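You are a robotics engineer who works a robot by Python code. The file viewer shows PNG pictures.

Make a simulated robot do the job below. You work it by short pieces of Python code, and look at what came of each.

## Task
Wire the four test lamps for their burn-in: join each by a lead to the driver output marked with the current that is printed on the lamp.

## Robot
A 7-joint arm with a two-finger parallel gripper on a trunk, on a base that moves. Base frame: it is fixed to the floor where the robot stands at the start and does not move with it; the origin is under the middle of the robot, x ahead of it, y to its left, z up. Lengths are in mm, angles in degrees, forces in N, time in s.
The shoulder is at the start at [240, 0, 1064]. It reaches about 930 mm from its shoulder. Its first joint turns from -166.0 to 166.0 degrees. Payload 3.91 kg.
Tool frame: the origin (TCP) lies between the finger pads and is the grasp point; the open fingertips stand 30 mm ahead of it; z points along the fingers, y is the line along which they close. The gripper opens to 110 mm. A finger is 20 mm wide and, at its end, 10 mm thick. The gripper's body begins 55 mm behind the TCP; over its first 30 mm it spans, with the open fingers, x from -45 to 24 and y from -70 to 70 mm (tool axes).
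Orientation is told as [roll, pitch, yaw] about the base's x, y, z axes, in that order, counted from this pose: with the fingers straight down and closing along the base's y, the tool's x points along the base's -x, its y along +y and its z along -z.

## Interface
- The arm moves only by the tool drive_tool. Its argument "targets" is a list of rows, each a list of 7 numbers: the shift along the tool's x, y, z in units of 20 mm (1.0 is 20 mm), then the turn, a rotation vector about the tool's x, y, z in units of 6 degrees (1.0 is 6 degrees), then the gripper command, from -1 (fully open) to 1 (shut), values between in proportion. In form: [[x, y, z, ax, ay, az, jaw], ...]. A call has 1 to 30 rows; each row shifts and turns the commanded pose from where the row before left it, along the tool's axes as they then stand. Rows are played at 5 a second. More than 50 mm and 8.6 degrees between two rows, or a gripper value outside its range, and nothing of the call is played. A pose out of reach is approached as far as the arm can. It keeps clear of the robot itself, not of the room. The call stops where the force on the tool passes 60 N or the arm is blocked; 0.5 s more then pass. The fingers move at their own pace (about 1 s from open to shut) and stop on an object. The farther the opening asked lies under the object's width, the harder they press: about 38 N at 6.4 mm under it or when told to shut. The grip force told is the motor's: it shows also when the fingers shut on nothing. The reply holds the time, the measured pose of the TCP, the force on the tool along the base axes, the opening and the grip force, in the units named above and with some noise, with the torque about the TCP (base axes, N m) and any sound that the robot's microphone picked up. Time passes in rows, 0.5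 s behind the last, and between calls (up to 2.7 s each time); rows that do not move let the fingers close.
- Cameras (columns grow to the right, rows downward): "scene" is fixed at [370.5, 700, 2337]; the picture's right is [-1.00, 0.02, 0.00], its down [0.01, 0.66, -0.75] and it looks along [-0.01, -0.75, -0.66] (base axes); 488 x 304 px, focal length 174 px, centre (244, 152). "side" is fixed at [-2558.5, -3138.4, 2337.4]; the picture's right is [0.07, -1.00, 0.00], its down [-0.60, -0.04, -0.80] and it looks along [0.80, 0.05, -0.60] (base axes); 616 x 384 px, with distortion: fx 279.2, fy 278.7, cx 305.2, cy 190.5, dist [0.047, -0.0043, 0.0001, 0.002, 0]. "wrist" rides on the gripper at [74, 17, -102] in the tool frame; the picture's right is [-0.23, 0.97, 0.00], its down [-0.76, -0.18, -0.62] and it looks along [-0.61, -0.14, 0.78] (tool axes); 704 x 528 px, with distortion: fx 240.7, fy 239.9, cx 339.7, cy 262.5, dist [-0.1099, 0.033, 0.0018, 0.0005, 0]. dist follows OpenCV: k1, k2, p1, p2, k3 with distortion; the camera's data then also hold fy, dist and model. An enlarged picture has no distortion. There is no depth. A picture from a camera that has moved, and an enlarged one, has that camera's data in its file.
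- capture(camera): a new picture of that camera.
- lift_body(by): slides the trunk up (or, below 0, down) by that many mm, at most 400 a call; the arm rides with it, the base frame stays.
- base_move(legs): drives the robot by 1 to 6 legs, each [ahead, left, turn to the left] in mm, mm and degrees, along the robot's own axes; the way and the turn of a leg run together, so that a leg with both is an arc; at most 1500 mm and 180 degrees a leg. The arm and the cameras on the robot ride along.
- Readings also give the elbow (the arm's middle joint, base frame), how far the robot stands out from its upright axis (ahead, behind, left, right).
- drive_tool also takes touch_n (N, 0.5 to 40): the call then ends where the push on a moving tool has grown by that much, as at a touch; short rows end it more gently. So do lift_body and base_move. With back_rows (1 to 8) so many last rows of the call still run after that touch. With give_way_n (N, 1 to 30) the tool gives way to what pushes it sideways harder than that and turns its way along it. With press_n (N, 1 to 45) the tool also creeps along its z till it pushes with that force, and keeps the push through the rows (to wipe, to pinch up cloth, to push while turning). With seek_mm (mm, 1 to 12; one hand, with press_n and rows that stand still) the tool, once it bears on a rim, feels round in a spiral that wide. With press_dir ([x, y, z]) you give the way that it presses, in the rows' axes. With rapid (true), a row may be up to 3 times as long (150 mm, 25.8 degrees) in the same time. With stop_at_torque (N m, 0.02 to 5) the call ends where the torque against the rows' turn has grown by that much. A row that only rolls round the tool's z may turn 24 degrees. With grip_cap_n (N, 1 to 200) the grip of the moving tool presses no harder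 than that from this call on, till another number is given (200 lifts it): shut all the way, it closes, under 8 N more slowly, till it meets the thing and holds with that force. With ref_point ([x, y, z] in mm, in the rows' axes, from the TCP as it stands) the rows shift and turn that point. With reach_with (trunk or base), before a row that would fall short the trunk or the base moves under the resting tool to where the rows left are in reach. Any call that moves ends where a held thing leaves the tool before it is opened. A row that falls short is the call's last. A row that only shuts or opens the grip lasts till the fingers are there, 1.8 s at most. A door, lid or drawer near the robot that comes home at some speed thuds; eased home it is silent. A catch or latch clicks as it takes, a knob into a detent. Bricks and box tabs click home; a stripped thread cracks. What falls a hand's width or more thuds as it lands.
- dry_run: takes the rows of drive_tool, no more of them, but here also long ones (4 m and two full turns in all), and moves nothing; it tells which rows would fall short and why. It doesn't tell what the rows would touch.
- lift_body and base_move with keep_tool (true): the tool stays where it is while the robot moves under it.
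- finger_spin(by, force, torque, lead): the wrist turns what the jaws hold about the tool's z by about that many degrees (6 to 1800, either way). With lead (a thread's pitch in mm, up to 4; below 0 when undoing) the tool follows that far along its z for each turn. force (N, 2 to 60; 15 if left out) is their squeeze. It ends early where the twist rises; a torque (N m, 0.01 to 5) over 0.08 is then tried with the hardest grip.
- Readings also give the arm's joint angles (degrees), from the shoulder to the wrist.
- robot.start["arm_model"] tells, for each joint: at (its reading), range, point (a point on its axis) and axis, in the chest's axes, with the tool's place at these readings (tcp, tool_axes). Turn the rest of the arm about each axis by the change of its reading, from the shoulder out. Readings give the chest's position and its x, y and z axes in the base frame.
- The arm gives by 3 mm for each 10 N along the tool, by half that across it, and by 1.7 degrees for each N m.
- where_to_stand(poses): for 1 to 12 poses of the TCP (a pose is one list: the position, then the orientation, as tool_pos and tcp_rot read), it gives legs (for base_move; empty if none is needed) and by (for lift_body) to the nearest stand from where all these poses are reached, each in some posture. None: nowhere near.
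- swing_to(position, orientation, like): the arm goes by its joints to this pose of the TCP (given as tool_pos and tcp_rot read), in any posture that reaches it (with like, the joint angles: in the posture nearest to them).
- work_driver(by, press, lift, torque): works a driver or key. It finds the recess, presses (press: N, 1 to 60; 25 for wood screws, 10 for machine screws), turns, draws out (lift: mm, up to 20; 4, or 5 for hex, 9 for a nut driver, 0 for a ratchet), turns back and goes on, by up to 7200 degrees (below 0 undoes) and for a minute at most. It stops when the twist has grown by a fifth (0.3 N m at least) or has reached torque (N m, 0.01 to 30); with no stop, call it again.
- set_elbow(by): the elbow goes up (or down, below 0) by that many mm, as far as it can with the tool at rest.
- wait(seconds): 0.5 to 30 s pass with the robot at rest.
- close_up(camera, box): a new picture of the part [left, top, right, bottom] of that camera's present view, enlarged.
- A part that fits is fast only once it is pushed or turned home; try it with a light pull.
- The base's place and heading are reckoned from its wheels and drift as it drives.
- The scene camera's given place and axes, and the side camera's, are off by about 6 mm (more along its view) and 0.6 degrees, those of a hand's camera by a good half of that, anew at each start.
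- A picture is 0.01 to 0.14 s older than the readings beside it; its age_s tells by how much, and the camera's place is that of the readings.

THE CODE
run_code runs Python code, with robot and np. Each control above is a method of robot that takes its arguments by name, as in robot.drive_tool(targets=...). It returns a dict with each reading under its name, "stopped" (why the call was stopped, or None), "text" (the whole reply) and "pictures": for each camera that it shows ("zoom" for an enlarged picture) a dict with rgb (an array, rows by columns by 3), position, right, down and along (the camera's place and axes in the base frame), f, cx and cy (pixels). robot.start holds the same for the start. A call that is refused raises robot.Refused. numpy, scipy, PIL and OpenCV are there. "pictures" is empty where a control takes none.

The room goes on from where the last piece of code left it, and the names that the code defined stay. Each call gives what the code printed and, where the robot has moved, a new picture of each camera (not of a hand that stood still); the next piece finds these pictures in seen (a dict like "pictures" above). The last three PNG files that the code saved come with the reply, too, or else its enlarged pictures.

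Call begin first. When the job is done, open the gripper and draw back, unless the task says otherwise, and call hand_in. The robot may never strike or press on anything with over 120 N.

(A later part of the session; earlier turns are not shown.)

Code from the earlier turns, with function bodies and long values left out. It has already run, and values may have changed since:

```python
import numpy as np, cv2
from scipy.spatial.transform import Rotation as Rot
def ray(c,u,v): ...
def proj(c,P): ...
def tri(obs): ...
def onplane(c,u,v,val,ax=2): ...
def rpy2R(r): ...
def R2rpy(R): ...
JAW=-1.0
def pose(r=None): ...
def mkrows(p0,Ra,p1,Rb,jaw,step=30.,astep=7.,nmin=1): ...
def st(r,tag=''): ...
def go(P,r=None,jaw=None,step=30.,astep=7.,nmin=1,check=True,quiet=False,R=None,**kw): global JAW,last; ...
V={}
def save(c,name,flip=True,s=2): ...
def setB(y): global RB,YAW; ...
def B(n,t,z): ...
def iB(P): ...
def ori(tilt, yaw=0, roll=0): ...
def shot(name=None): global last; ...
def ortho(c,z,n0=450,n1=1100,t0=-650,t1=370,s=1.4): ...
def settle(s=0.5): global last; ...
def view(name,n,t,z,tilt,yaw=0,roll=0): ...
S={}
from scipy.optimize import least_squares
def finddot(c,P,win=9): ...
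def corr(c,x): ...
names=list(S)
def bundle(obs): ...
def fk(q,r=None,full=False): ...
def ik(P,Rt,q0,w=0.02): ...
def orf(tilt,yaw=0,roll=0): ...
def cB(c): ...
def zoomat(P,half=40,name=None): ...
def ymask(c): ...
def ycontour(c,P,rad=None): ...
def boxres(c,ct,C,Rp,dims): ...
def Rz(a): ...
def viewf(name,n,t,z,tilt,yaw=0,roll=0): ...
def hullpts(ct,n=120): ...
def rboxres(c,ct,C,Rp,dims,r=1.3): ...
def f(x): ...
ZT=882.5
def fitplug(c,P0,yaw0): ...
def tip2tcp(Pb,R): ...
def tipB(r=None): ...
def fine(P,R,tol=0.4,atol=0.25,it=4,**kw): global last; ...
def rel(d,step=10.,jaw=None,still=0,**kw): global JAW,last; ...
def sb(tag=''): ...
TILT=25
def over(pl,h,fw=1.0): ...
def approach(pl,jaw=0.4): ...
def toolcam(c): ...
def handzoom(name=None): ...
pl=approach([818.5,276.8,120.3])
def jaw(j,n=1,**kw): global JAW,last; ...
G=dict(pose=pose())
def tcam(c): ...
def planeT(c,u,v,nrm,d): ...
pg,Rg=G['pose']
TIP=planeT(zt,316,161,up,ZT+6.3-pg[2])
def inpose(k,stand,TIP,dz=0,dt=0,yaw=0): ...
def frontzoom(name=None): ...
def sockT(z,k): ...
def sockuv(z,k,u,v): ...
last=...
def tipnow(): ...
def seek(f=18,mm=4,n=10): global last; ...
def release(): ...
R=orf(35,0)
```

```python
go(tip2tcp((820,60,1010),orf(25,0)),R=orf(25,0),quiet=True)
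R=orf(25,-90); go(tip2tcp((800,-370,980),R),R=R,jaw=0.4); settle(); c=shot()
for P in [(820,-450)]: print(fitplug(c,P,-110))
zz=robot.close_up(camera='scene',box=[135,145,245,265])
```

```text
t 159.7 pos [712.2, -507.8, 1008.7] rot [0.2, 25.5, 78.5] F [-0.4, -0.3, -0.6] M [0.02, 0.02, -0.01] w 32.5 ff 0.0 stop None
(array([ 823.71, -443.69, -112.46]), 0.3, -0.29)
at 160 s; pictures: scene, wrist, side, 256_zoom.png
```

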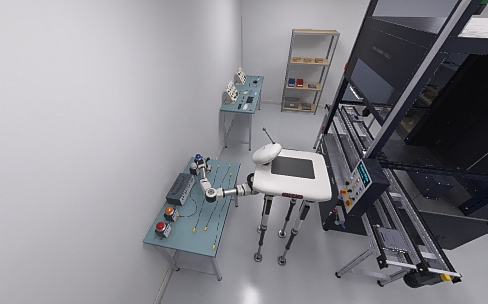

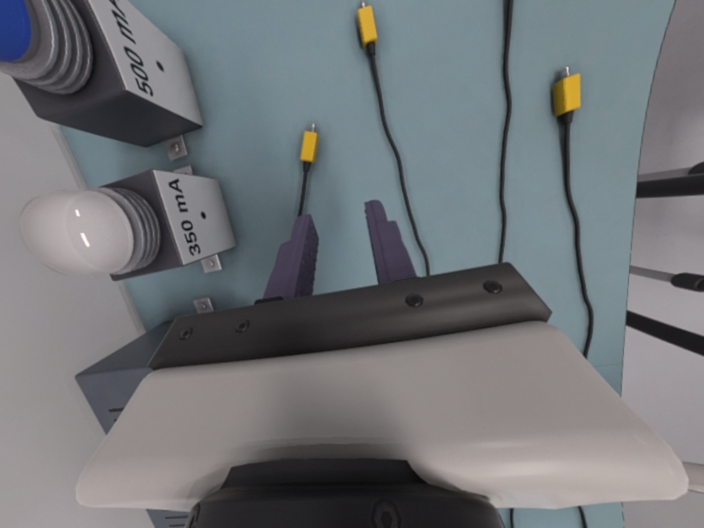

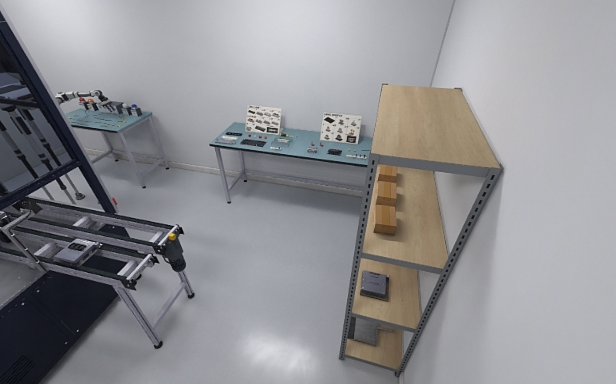

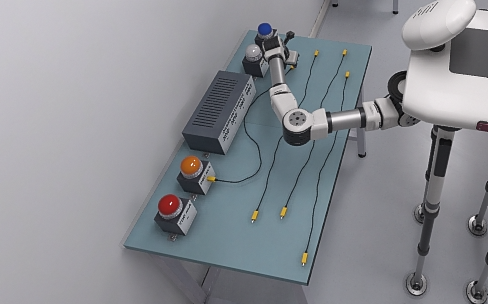

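```python
def fitT(z,Rg):
    zt=tcam(z); up=Rg.T@np.array([0,0,1.]); Rp=Rot.from_euler('y',-TILT,degrees=True).as_matrix()
    ct,m=ycontour(zt,np.array([1.,0,28])); ct=hullpts(ct)
    s=least_squares(lambda x: rboxres(zt,ct,x[:3],Rp@Rz(x[3]),[27.5,12.5,12.5]),[1,0,28,0],loss='soft_l1',f_scale=0.2)
    return s.x,round(float(s.fun.std()),2)
print('first grasp, by size:',fitT(V['h0'],Rg))
def grasp():
    global G
    z0=handzoom(); p,R=pose(); f0=fitT(z0,R); print('by size',f0,'by pose',R.T@(B(pl[0],pl[1],ZT+6.3)-p))
    jaw(0.7); jaw(1.0,2); G=dict(pose=pose(),f0=f0,z0=z0)
    rel((0,0,40),step=8); G['z']=handzoom()
pl=approach([823.7,-443.7,-112.5]); grasp()
```

```text
first grasp, by size: (array([ 1.37,  0.01, 28.87,  0.7 ]), 0.14)
plug [ 823.49 -443.38 -113.17] 0.14 -0.32
(array([-0.6 ,  0.24, -0.19]), 0.15)
 t 166.5 tip [ 823.08 -442.87  888.69] rot [0.1, 24.9, 55.5] F [-0.31  0.04  0.2 ] M [ 0.01  0.01 -0.03] w 32.5 ff 0.1 stop None []
by size (array([ 0.61,  0.22, 30.16,  0.04]), 0.13) by pose [ 0.33 -0.58 30.03]
jaw t 167.3 tip [ 823.08 -442.87  888.79] rot [0.1, 24.9, 55.5] F [-0.55 -0.31  0.3 ] M [-0.03 -0.03  0.01] w 16.9 ff 0.0 stop None []
jaw t 168.3 tip [ 823.08 -442.87  888.79] rot [0.1, 24.9, 55.5] F [-0.59  0.9   0.5 ] M [ 0.01 -0.01  0.03] w 11.5 ff 38.5 stop None []
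 t 169.7 tip [ 824.12 -442.45  928.69] rot [0.1, 24.9, 55.5] F [0.02 0.41 0.2 ] M [0.   0.   0.01] w 11.5 ff 37.7 stop None []
at 170 s; pictures: scene, wrist, side, 262_zoom.png, 270_zoom.png, 274_zoom.png
```

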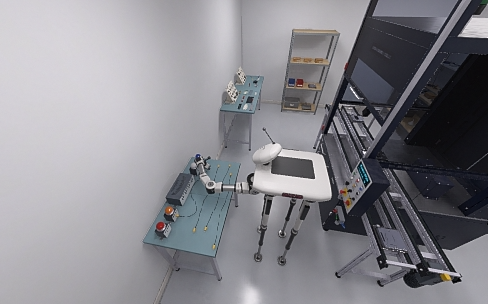

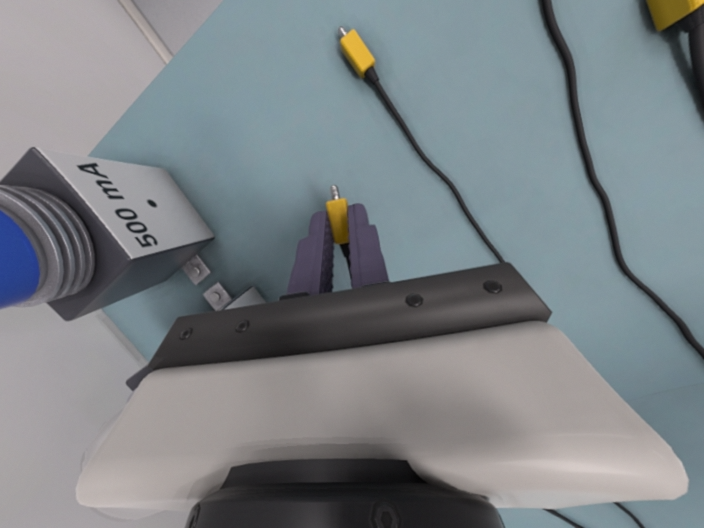

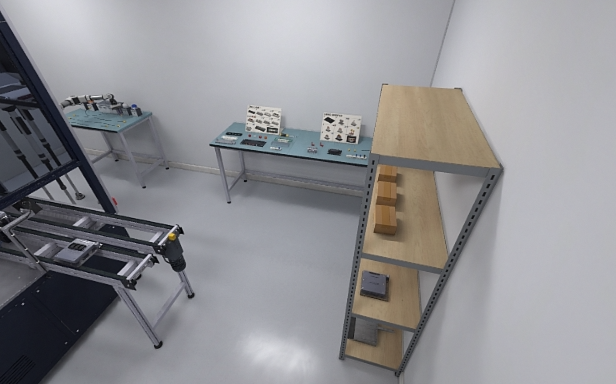

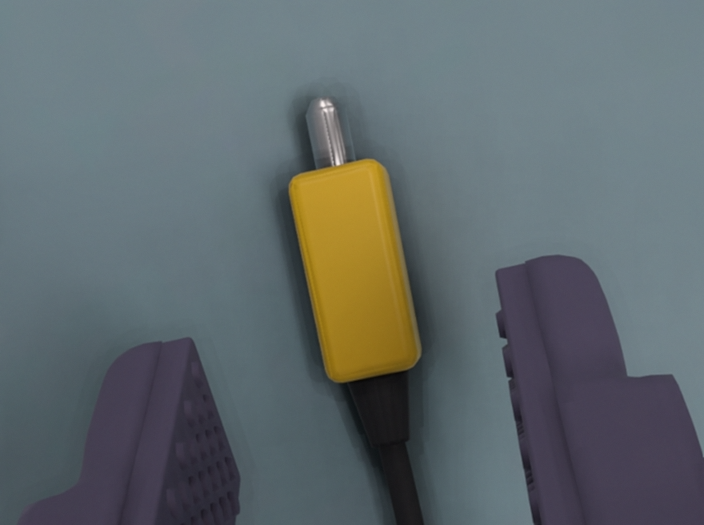

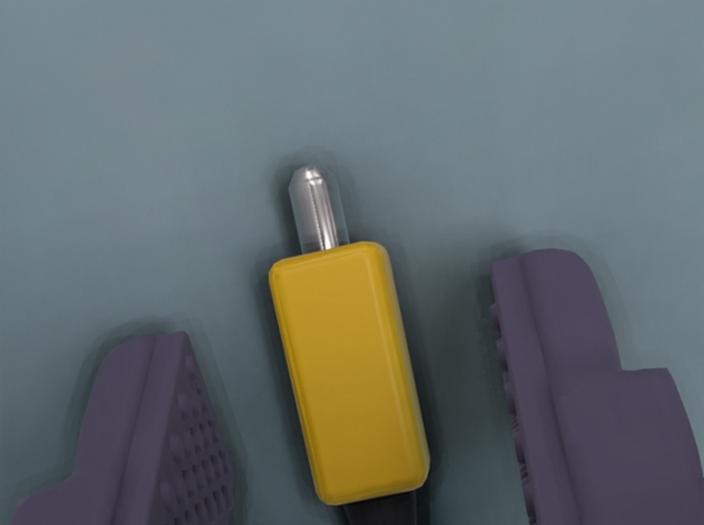

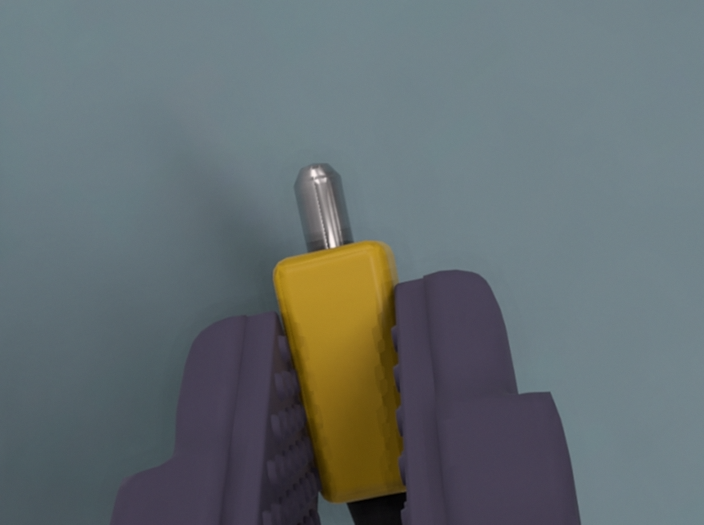

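```python
AX=np.array([np.cos(np.radians(TILT)),0,np.sin(np.radians(TILT))])
def settip(u,v):
    global TIP
    up=np.array([np.sin(np.radians(TILT)),0,-np.cos(np.radians(TILT))])
    TIP=planeT(tcam(G['z']),u,v,up,G['f0'][0][:3]@up); print('TIP',TIP)
def pnp(k):
    c=shot(); p,R=pose(); ct=tcam(c); ob=[]
    for kk in names:
        if kk in USED: continue
        b=finddot(ct,R.T@(S[kk]-p),win=5)
        if b: ob.append((kk,b[1],b[2]))
    def f(x):
        R2=Rot.from_rotvec(np.radians(x[3:])).as_matrix()@R
        return np.concatenate([np.ravel([(proj(ct,R2.T@(S[kk]-p-x[:3]))-[u,v])/0.25 for kk,u,v in ob]),x[:3]/1.2,x[3:]/0.15])
    s=least_squares(f,np.zeros(6)); R2=Rot.from_rotvec(np.radians(s.x[3:])).as_matrix()@R
    d=iB(S[k]-p-s.x[:3]-R2@TIP); print([o[0] for o in ob],'corr',iB(s.x[:3]),s.x[3:],'res',round(float(np.abs(s.fun[:-6]).max()),1),'tip->sock',d); return d
USED={'L900'}
def bring(k,via=()):
    for (P,yaw) in via:
        R=orf(TILT,yaw); go(tip2tcp(P,R),R=R,step=15,quiet=True)
    P,R=inpose(k,70,TIP,10); go(P,R=R,step=15,quiet=True)
    P,R=inpose(k,35,TIP); go(P,R=R,step=10,quiet=True); settle(); sb()
    d=pnp(k); z=frontzoom(); sockT(z,k); return d
settip(317,163)
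d=bring('D900',via=[((815,-340,935),-60)])
```

```text
TIP [21.37  1.3  39.85]
 t 175.7 tip [ 874.41 -240.71  921.67] rot [-0.4, 24.8, 168.5] F [0.18 0.14 0.1 ] M [-0.01  0.01  0.03] w 11.5 ff 37.7 stop None []
['D350', 'D500', 'D700', 'D900', 'L350'] corr [ 0.44 -0.49  0.03] [ 0.03 -0.01  0.  ] res 0.8 tip->sock [35.17  2.12  1.2 ]
sock px [  6.9 295.9  90.4 585. ] pred 296.4 83.6 tip->sock [34.78  1.92  1.23]
at 176 s; pictures: scene, wrist, side, 284_zoom.png
```

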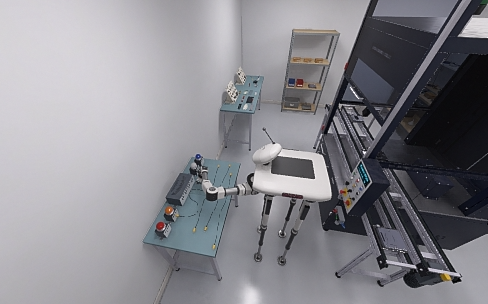

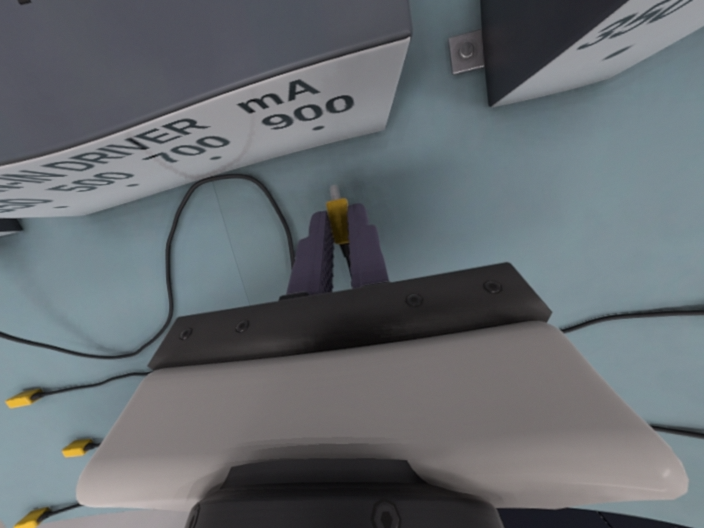

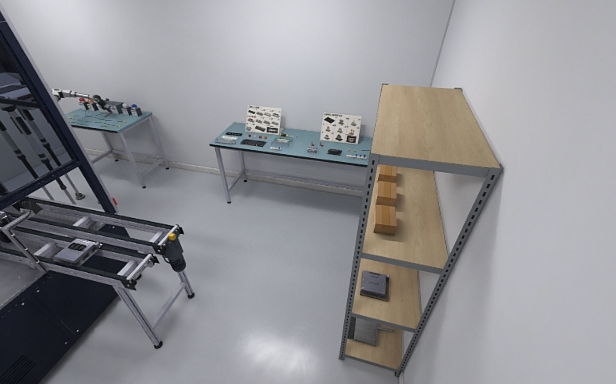

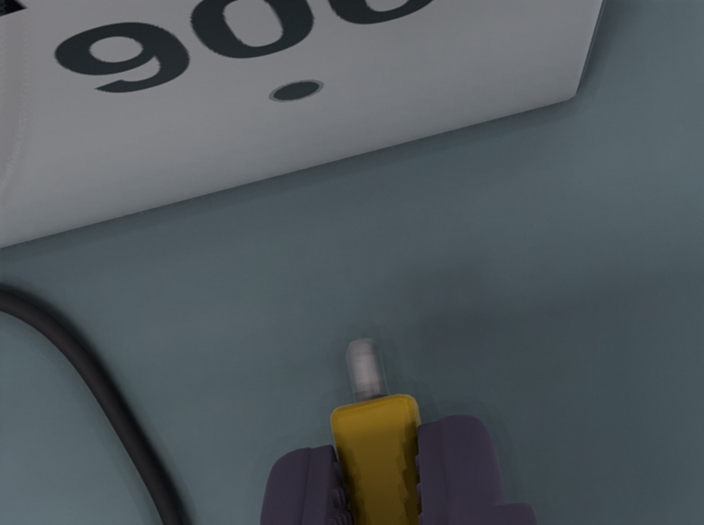

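```python
def closein(d,bias=0.5):
    rel((d[0]-6,d[1],d[2]+bias),step=5,still=2); print(tipnow()); frontzoom()
    rel((17,0,0),step=1,touch_n=6); print(tipnow(),last.get('heard')); frontzoom()
closein(d)
```

```text
t 177.9 tip [ 904.53 -238.81  924.57] rot [-0.4, 24.8, 168.5] F [ 0.12 -0.59 -0.5 ] M [-0.01  0.04 -0.01] w 11.5 ff 37.8 stop None []
[ 928.06 -240.07  924.59]
 t 180.8 tip [ 911.9  -240.85  925.97] rot [0.1, 24.8, 168.0] F [ 0.05 -4.28  1.7 ] M [-0.08 -0.09 -0.11] w 11.5 ff 38.4 stop stopped in row 12: the force on the tool changed by as much as was asked; the commanded pose now lies on the row's line, as far along as the tool got []
[ 935.42 -242.4   926.  ] None
at 181 s; pictures: scene, wrist, side, 287_zoom.png, 289_zoom.png
```

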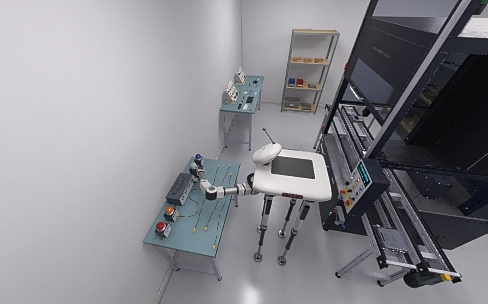

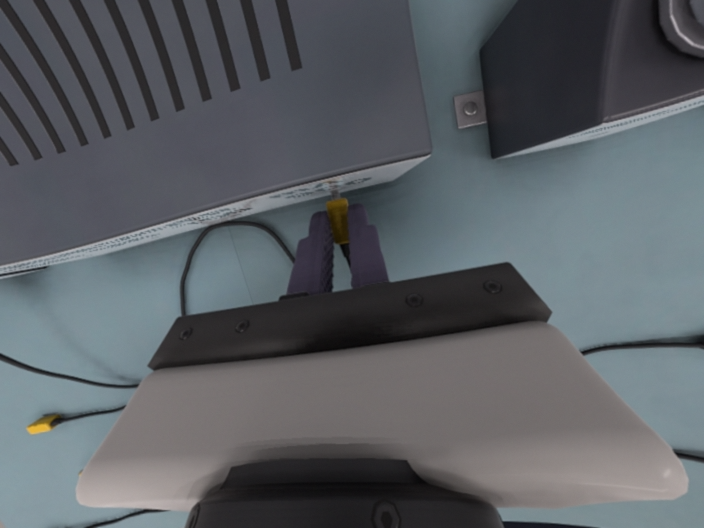

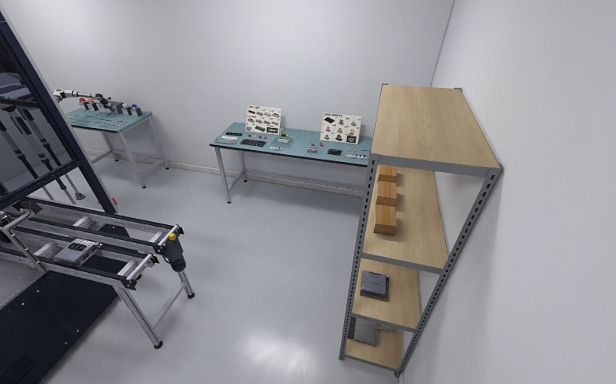

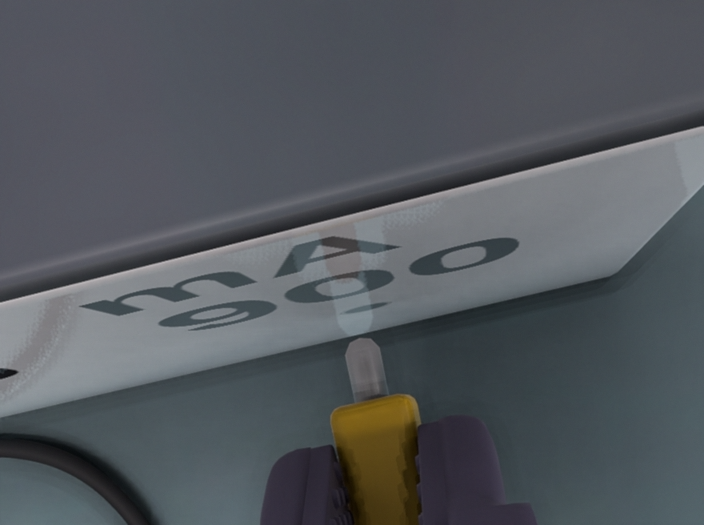

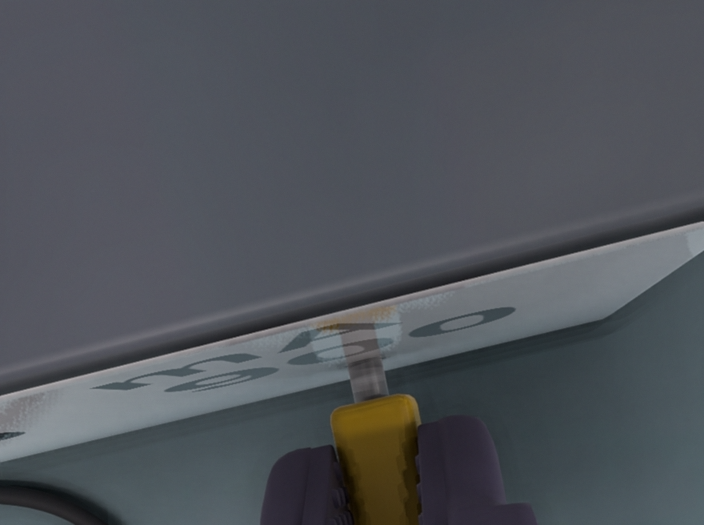

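```python
rel((0,-1.3,0.5),step=1,still=2)
rel((12,0,0),step=0.8,touch_n=20); print(tipnow(),last.get('heard')); z=frontzoom()
```

```text
t 181.7 tip [ 911.8  -241.02  925.94] rot [0.1, 24.7, 168.2] F [ 1.3  -3.41  0.7 ] M [-0.12 -0.05 -0.13] w 11.5 ff 38.7 stop None []
 t 184.9 tip [ 918.98 -241.11  927.85] rot [-0.3, 23.8, 168.2] F [-10.9  -2.1  -0.2] M [-0.08  0.32 -0.08] w 11.5 ff 38.6 stop None [('heard', 'snap')]
[ 942.5  -242.51  927.46] snap
at 185 s; pictures: scene, wrist, side, 293_zoom.png
```

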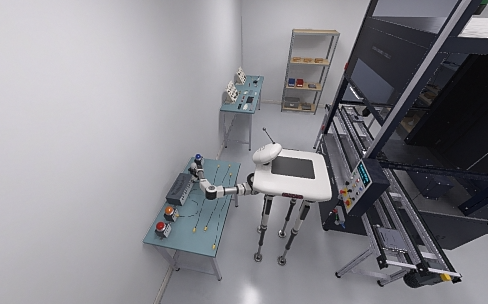

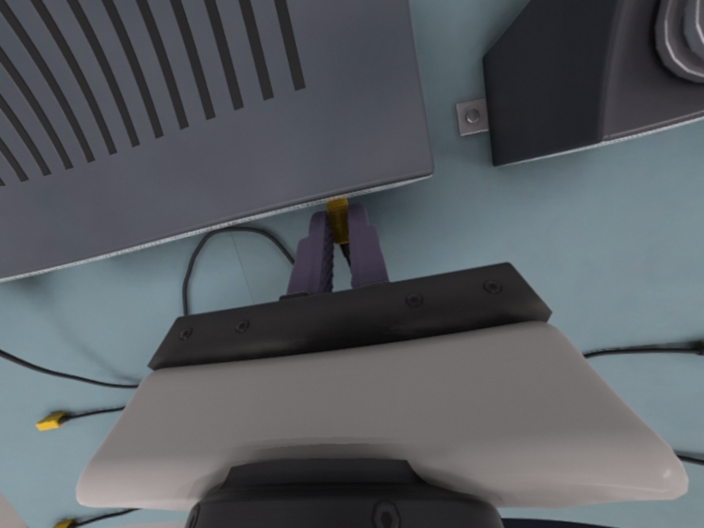

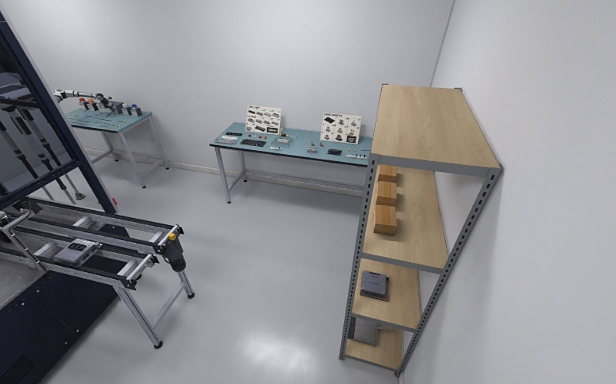

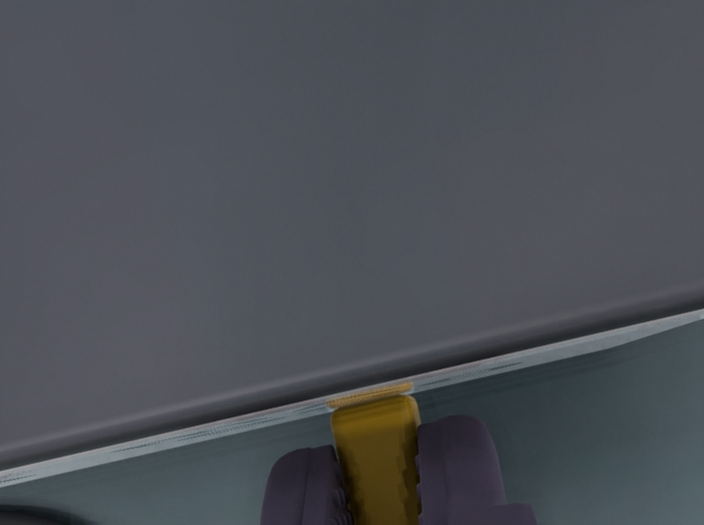

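```python
def pulltest():
    global last
    n0=tipnow()[0]; tot=0
    for i in range(10):
        F=iB(last['force'])
        if F[0]>2.5: break
        s_=float(np.clip((3.5-F[0])*0.3,0.7,3)); tot+=s_
        p,R=pose(); last=robot.drive_tool(targets=mkrows(p,R,p+B(-s_,0,0),R,JAW,step=1)+[[0,0,0,0,0,0,JAW]]*2)
        print('  pull',round(tot,1),iB(last['force']),tipnow(),last.get('heard'))
        if n0-tipnow()[0]>3.5: print('  it gives'); return False
    F=iB(last['force']); rel((min(F[0]*0.4,2),0,0),step=0.7); return F[0]>2.5
def inspect(k):
    t=iB(S[k])[1]; R=orf(35,0); go(tip2tcp((865,t,965),R),R=R,step=15,quiet=True); settle()
    zoomat(S[k]+B(-12,0,0),30); USED.add(k)
if pulltest():
    release(); inspect('D900')
    go(tip2tcp((780,-100,1010),orf(25,20)),R=orf(25,20),quiet=True)
    R=orf(25,90); go(tip2tcp((740,130,980),R),R=R,jaw=0.4); settle(); c=shot()
    print(fitplug(c,(740,200),90))
    zz=robot.close_up(camera='scene',box=[135,145,245,265])
```

```text
pull 3.0 [-6.58 -3.78 -2.3 ] [ 942.48 -242.5   927.49] None
  pull 6.0 [ 3.48 -4.09 -0.4 ] [ 942.46 -242.36  925.76] None
 t 187.6 tip [ 918.96 -241.03  925.84] rot [0.0, 24.7, 168.3] F [-2.88 -1.91  0.2 ] M [-0.06  0.06 -0.08] w 11.5 ff 38.3 stop None []
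jaw t 188.8 tip [ 919.88 -239.95  925.7 ] rot [-0.1, 24.5, 168.3] F [-0.55  0.19 -0.1 ] M [-0.01  0.02  0.  ] w 27.7 ff 0.1 stop None []
 t 189.9 tip [ 912.54 -237.97  947.3 ] rot [-0.1, 24.5, 168.3] F [-0.61  1.   -0.3 ] M [ 0.02  0.02 -0.01] w 27.7 ff 0.1 stop None []
 t 195.9 pos [749.6, -28.8, 1010.6] rot [-0.1, 25.4, -101.2] F [1.4, -0.1, 0.5] M [0.01, 0.0, 0.0] w 32.8 ff 0.0 stop None
(array([738.19, 205.78,  89.79]), 0.43, -0.02)
at 196 s; pictures: scene, wrist, side, 304_zoom.png, 311_zoom.png
```

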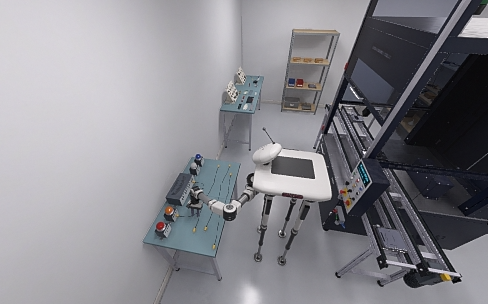

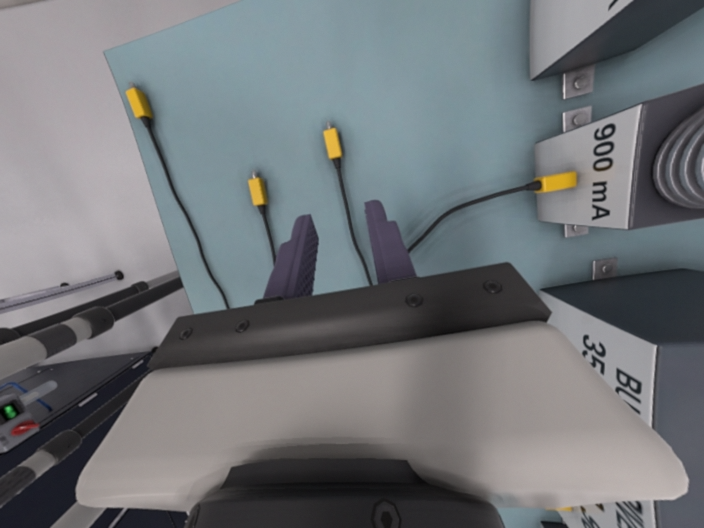

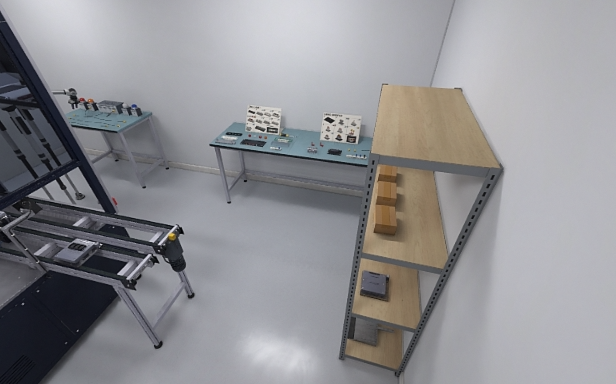

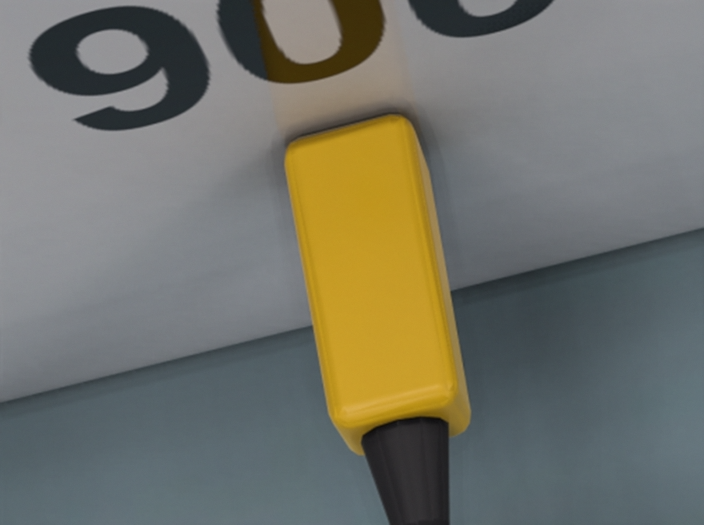

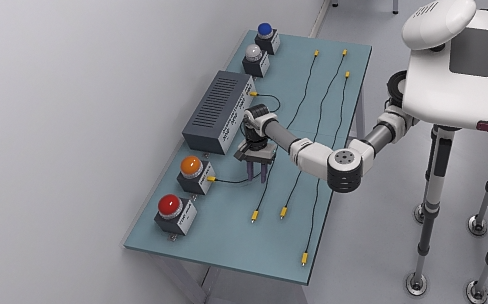

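```python
def grasp():
    global G
    z0=handzoom(); p,R=pose(); f0=fitT(z0,R); print('by size',f0)
    if f0[1]<0.25 and f0[0][2]>28.3:
        rel((0,0,-min((f0[0][2]-27.5)/0.906,3.5)),step=0.8,touch_n=3,still=1); settle()
        z0=handzoom(); p,R=pose(); f0=fitT(z0,R); print('by size',f0)
    jaw(0.7); jaw(1.0,2); G=dict(pose=pose(),f0=f0,z0=z0)
    rel((0,0,40),step=8); G['z']=handzoom()
pl=approach([738.2,205.8,89.8]); grasp()
```

```text
plug [737.92 206.18  90.77] 0.12 -0.25
(array([-0.12,  0.18,  0.31]), 0.31)
 t 203.8 tip [737.63 207.   886.34] rot [-0.2, 24.7, -100.7] F [0.27 1.18 0.2 ] M [0.01 0.01 0.01] w 32.8 ff 0.1 stop None []
by size (array([ 0.87,  0.98, 28.73,  0.52]), 0.13)
 t 204.5 tip [737.4  206.14 885.34] rot [-0.2, 24.7, -100.7] F [ 0.79 -0.86 -0.6 ] M [-0.01 -0.01  0.02] w 32.8 ff 0.2 stop None []
by size (array([ 1.09,  0.87, 28.16,  0.46]), 0.13)
jaw t 205.8 tip [737.4  206.14 885.34] rot [-0.2, 24.7, -100.7] F [-0.19 -0.55  0.5 ] M [0.   0.04 0.01] w 16.8 ff 0.1 stop None []
jaw t 206.8 tip [737.38 206.24 885.34] rot [-0.2, 24.7, -100.7] F [-0.29 -1.08  0.1 ] M [-0.03 -0.03  0.  ] w 11.7 ff 37.4 stop None []
 t 208.2 tip [737.15 205.33 924.22] rot [-0.2, 24.6, -100.7] F [ 0.14 -0.69 -0.7 ] M [-0.03 -0.01  0.  ] w 11.7 ff 38.6 stop None []
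at 208 s; pictures: scene, wrist, side, 326_zoom.png, 329_zoom.png, 333_zoom.png
```

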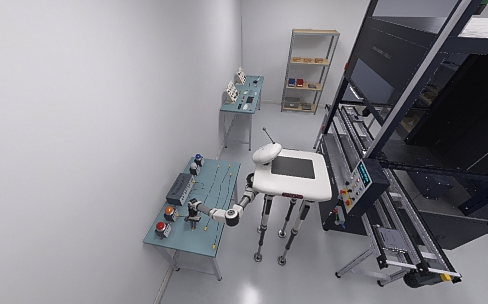

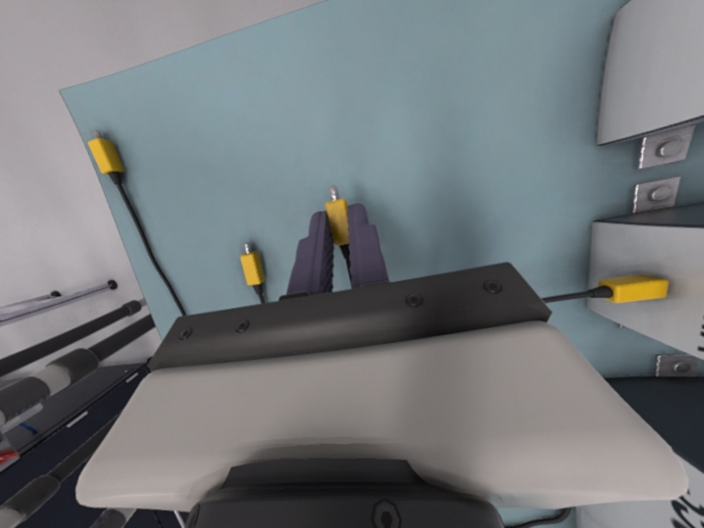

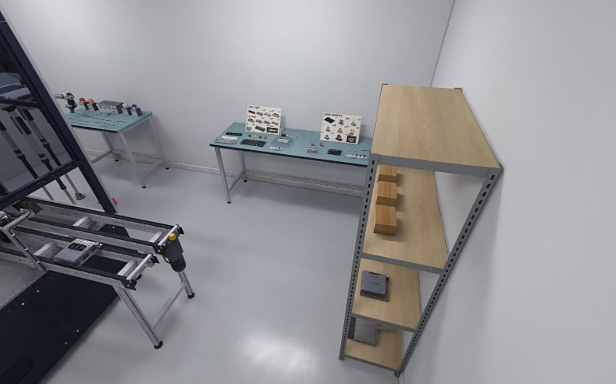

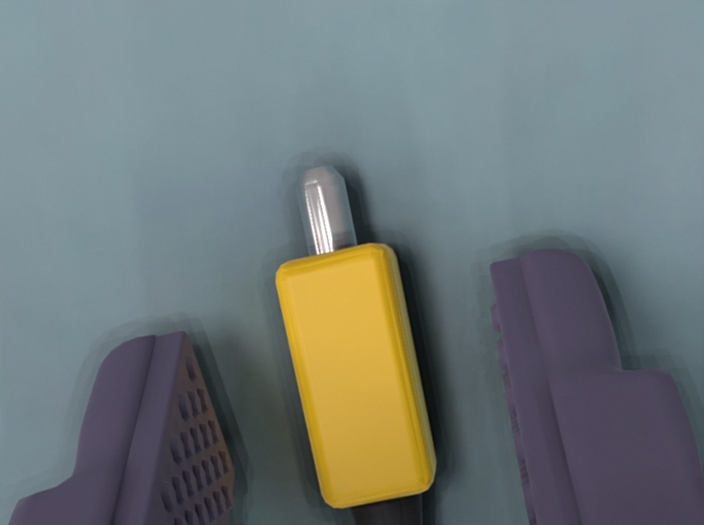

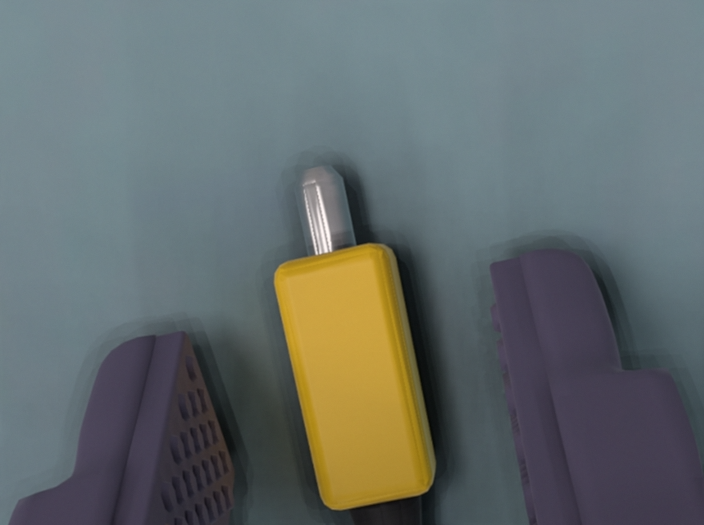

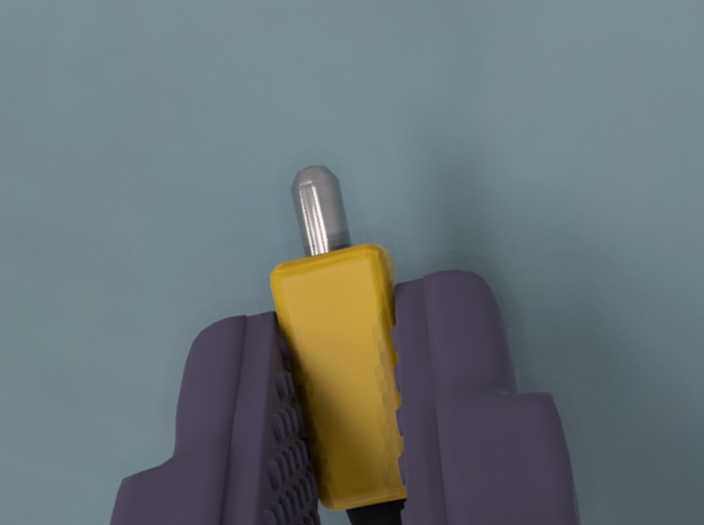

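```python
settip(314,166)
d=bring('D350',via=[((750,90,950),70),((790,-10,950),20)])
rel((d[0]-8,d[1],d[2]+1.8),step=5,still=2); print(tipnow()); z=frontzoom()
print('pred',proj(tcam(z),rpy2R(z['tr']).T@(S['D350']-z['tp'])))
```

```text
TIP [21.85  1.12 37.85]
 t 215.2 tip [875.94 -29.83 919.43] rot [0.3, 25.1, 168.9] F [0.23 0.86 0.1 ] M [ 0.01 -0.02  0.03] w 11.8 ff 37.9 stop None []
['D350', 'D500', 'D700'] corr [ 0.82  1.4  -0.45] [ 0.05 -0.01  0.02] res 0.2 tip->sock [33.57 -0.48  2.15]
sock px [ 13.3 312.5  94.3 602. ] pred 300.1 89.8 tip->sock [33.43 -0.65  1.7 ]
 t 216.9 tip [902.47 -27.83 927.13] rot [0.3, 25.1, 168.9] F [-0.31  0.04 -0.2 ] M [-0.    0.01 -0.01] w 11.8 ff 37.8 stop None []
[925.59 -28.86 929.3 ]
pred [359.98 288.68]
at 217 s; pictures: scene, wrist, side, 345_zoom.png, 347_zoom.png
```

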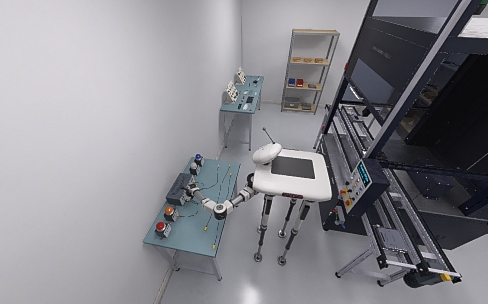

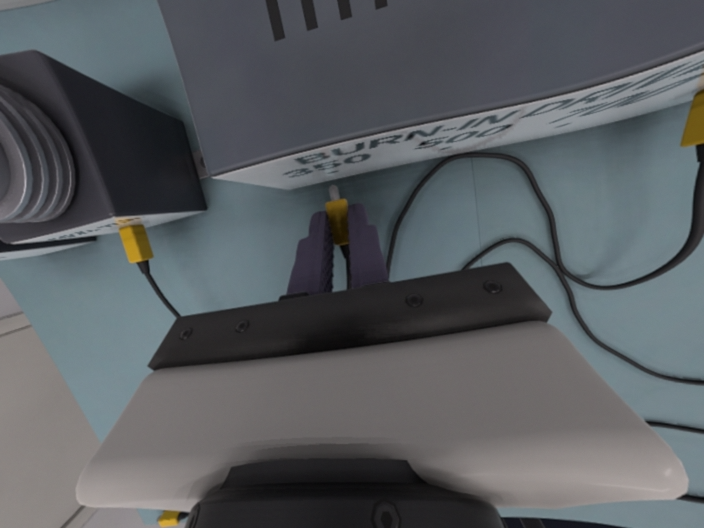

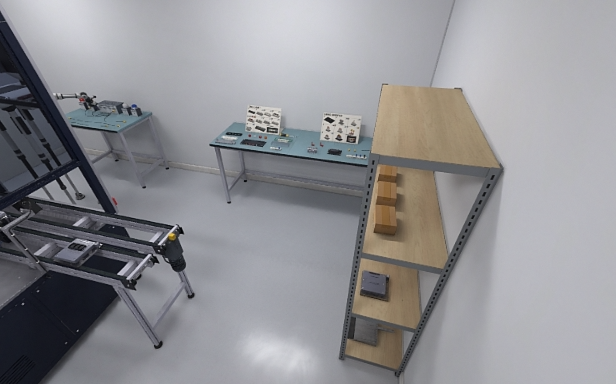

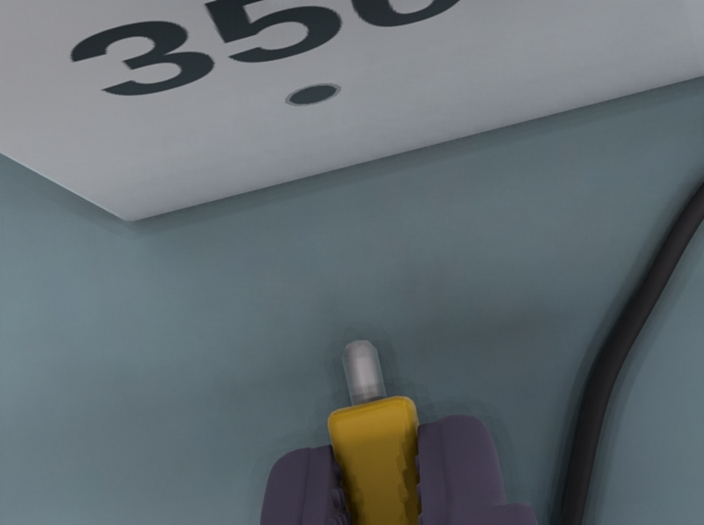

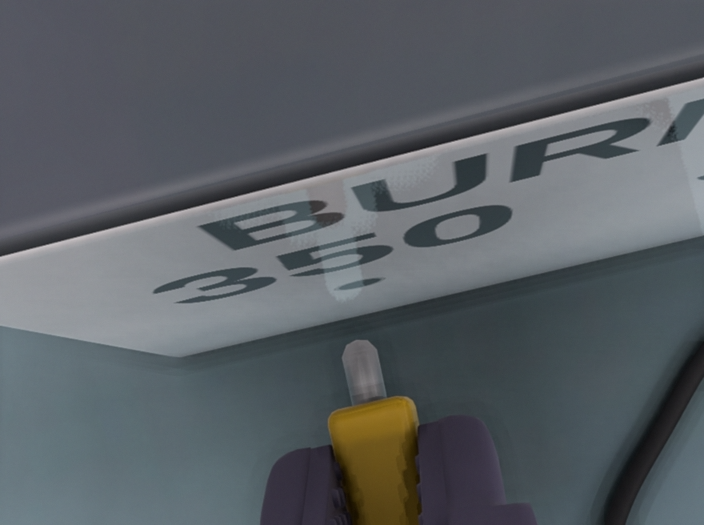

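```python
def dotzoom(k,half=22):
    p,R=pose(); c=tcam(shot()); u,v=proj(c,R.T@(S[k]-p)); w=half*4/3
    if not(w<u<704-w and half<v<528-half): return None
    z=dict(robot.close_up(camera='wrist',box=[int(u-w),int(v-half),int(u+w),int(v+half)])['pictures']['zoom']); z['tp']=p; z['tr']=np.array(last['tcp_rot'])
    print(k,'pred',proj(tcam(z),R.T@(S[k]-p)),z['rgb'].shape); return z
za=dotzoom('D500'); zb=dotzoom('D700')
```

```text
D500 pred [350.3  275.04] (525, 704, 3)
D700 pred [370.44 265.29] (525, 704, 3)
at 217 s; pictures: 350_zoom.png, 352_zoom.png
```

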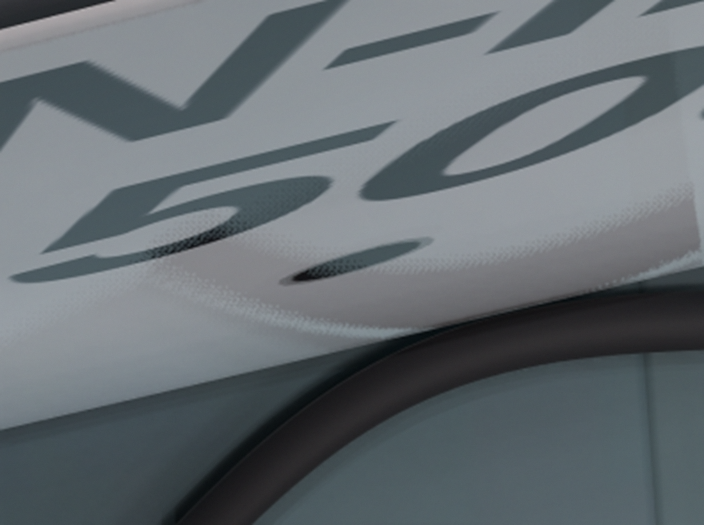

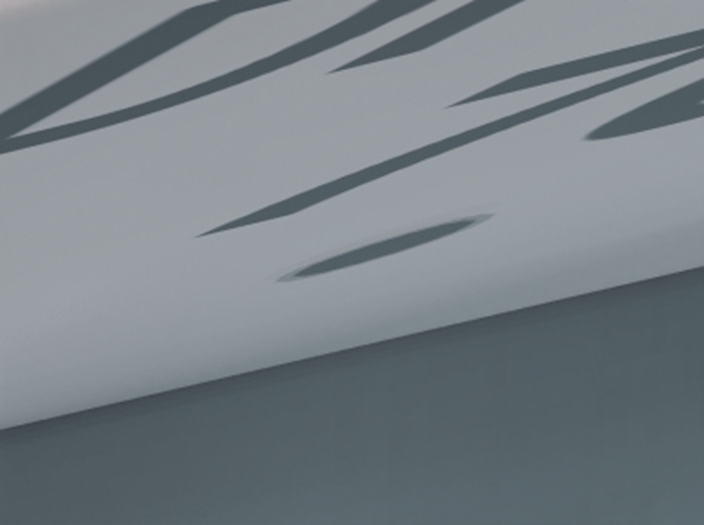

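```python
def pnp2(k,ob):
    p,R=pose()
    def f(x):
        R2=Rot.from_rotvec(np.radians(x[3:])).as_matrix()@R
        return np.concatenate([np.ravel([(proj(tcam(c),R2.T@((S[kk] if isinstance(kk,str) else kk)-p-x[:3]))-[u,v])/(c['f']*0.0008) for c,kk,u,v in ob]),x[:3]/1.5,x[3:]/0.2])
    s=least_squares(f,np.zeros(6)); R2=Rot.from_rotvec(np.radians(s.x[3:])).as_matrix()@R
    d=iB(S[k]-p-s.x[:3]-R2@TIP); print('corr',iB(s.x[:3]),s.x[3:],'res',round(float(np.abs(s.fun[:-6]).max()),1),'tip->sock',d); return d
d=pnp2('D350',[(z,'D350',359,284),(za,'D500',356,261),(zb,'D700',385,247)])
```

```text
corr [-0.56  0.1  -0.76] [-0.01  0.02 -0.01] res 0.2 tip->sock [ 8.43 -1.13 -5.23]
at 217 s; pictures: none, as the robot has not moved
```

```python
rel((3,-1.1,-2.9),step=2,still=2); print(tipnow())
rel((14,0,0),step=1,touch_n=6); print(tipnow(),last.get('heard')); z=frontzoom()
```

```text
t 218.0 tip [905.61 -30.26 923.53] rot [0.3, 25.1, 168.9] F [ 1.08 -0.29 -0.2 ] M [-0.01  0.01 -0.05] w 11.8 ff 38.2 stop None []
[928.73 -31.29 925.7 ]
 t 220.1 tip [910.62 -30.67 923.6 ] rot [0.4, 25.4, 168.8] F [-0.39 -0.59  1.8 ] M [ 0.01 -0.1  -0.01] w 11.8 ff 38.2 stop stopped in row 8: the force on the tool changed by as much as was asked; the commanded pose now lies on the row's line, as far along as the tool got []
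[933.72 -31.76 925.89] None
at 220 s; pictures: scene, wrist, side, 355_zoom.png
```

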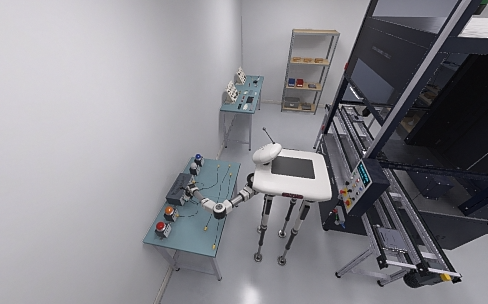

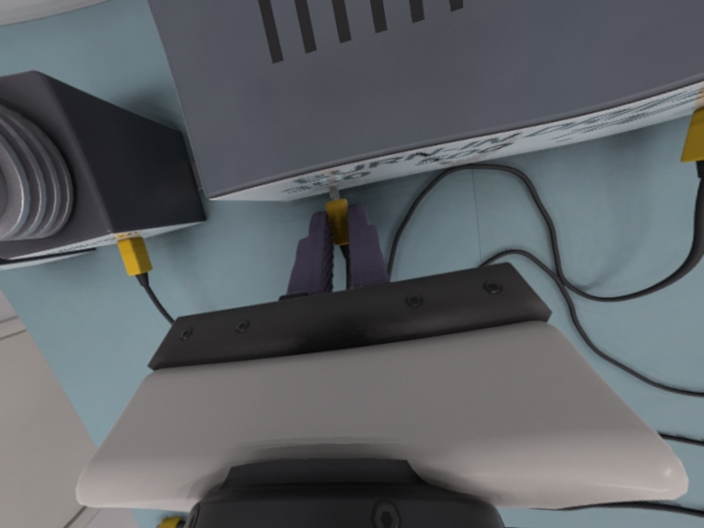

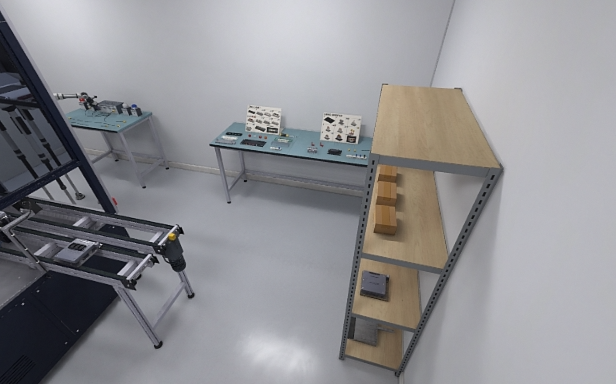

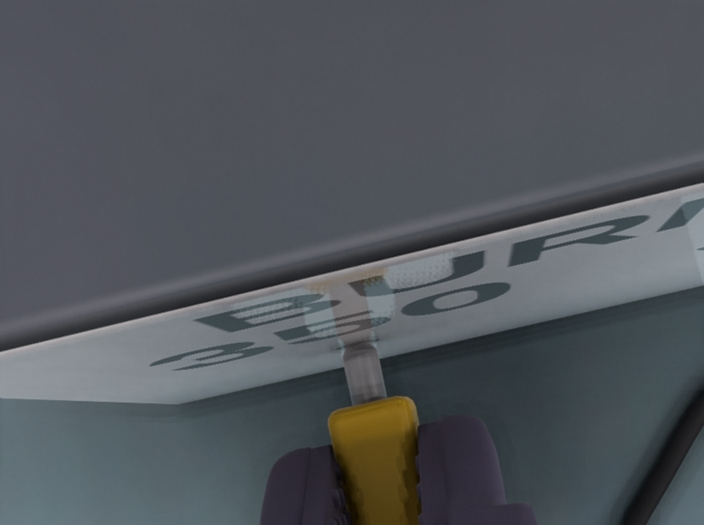

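```python
seek(); z=frontzoom()
```

```text
t 224.3 tip [918.42 -31.76 925.11] rot [0.4, 20.0, 168.7] F [-3.7  -1.36  1.9 ] M [-0.03 -0.06 -0.03] w 11.8 ff 37.8 stop stopped in row 10: it sank and bears again, or is held from two sides; the commanded pose is now the measured one [('heard', 'snap')]
[941.64 -32.88 925.22]
mean force: [-7.19, 0.75, 2.43]
joints allow a turn about the tool's z of: [210.0, -130.0]
the tool went since the first touch: [8.2, -1.6, 2.6]
heard: snap
stopped in row 10: it sank and bears again, or is held from two sides; the commanded pose is now the measured one
at 224 s; pictures: scene, wrist, side, 358_zoom.png
```

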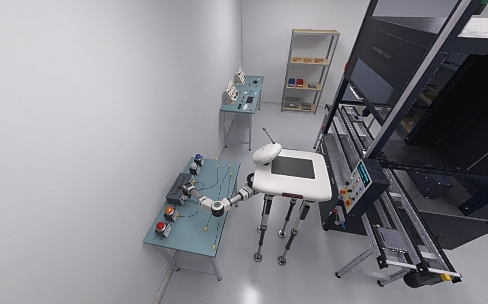

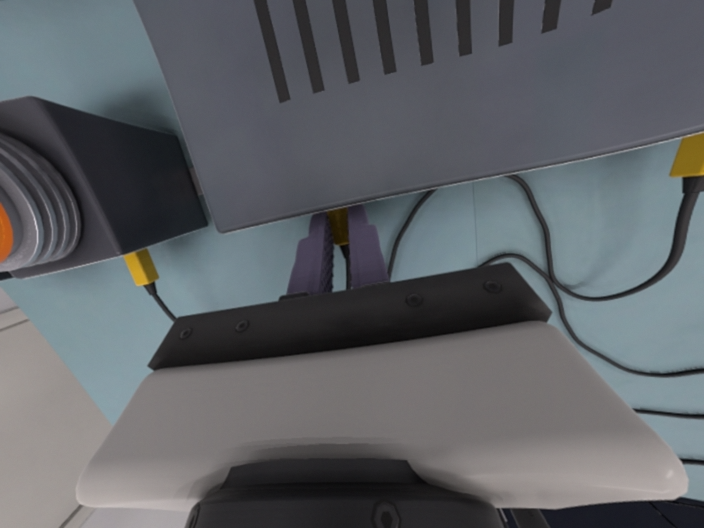

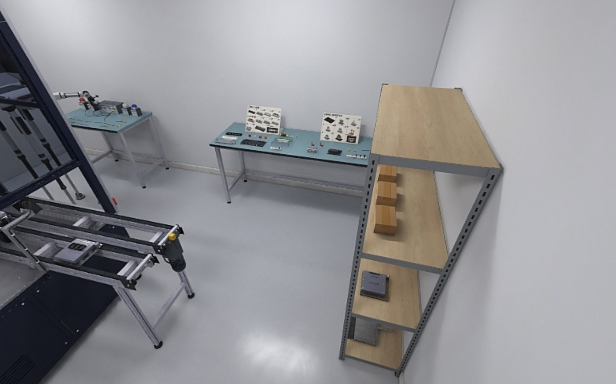

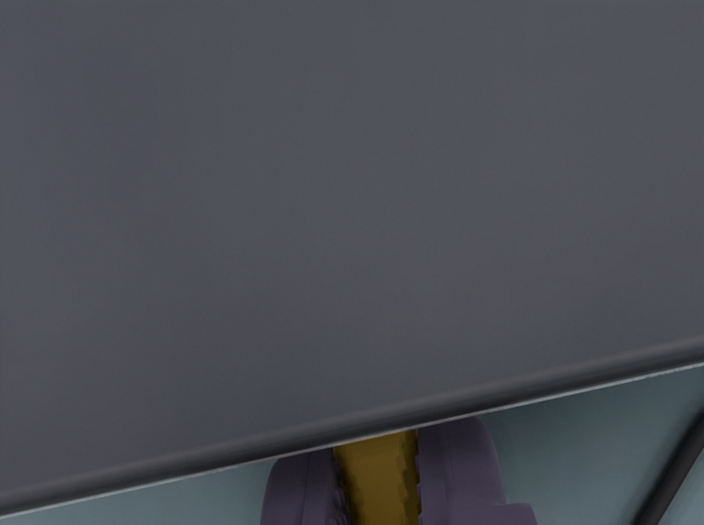

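```python
if pulltest():
    release(); inspect('D350')
    go(tip2tcp((780,-200,1010),orf(25,-20)),R=orf(25,-20),quiet=True)
    R=orf(25,-90); go(tip2tcp((740,-450,980),R),R=R,jaw=0.4); settle(); c=shot()
    print(fitplug(c,(748,-534),-90))
    zz=robot.close_up(camera='scene',box=[135,145,245,265])
```

```text
pull 2.2 [5.78 0.66 1.9 ] [941.61 -33.04 925.21] None
 t 226.1 tip [918.45 -31.84 925.05] rot [0.4, 20.2, 168.9] F [0.49 0.1  3.1 ] M [-0.02 -0.12 -0.03] w 11.8 ff 38.4 stop None []
jaw t 227.3 tip [920.44 -31.14 923.74] rot [0.5, 19.6, 168.8] F [ 0.   -0.51 -0.8 ] M [-0.03  0.   -0.02] w 27.9 ff 0.1 stop None []
 t 228.4 tip [911.73 -30.96 945.44] rot [0.5, 19.6, 168.8] F [-0.06  0.29  0.4 ] M [ 0.   -0.01  0.01] w 27.9 ff 0.0 stop None []
 t 234.4 pos [641.4, -576.6, 1005.5] rot [-0.1, 25.0, 78.8] F [-0.2, 0.3, -0.2] M [0.0, 0.0, 0.0] w 33.0 ff 0.0 stop None
(array([ 746.52, -535.93,  -89.82]), 0.48, -0.12)
at 235 s; pictures: scene, wrist, side, 368_zoom.png, 375_zoom.png
```

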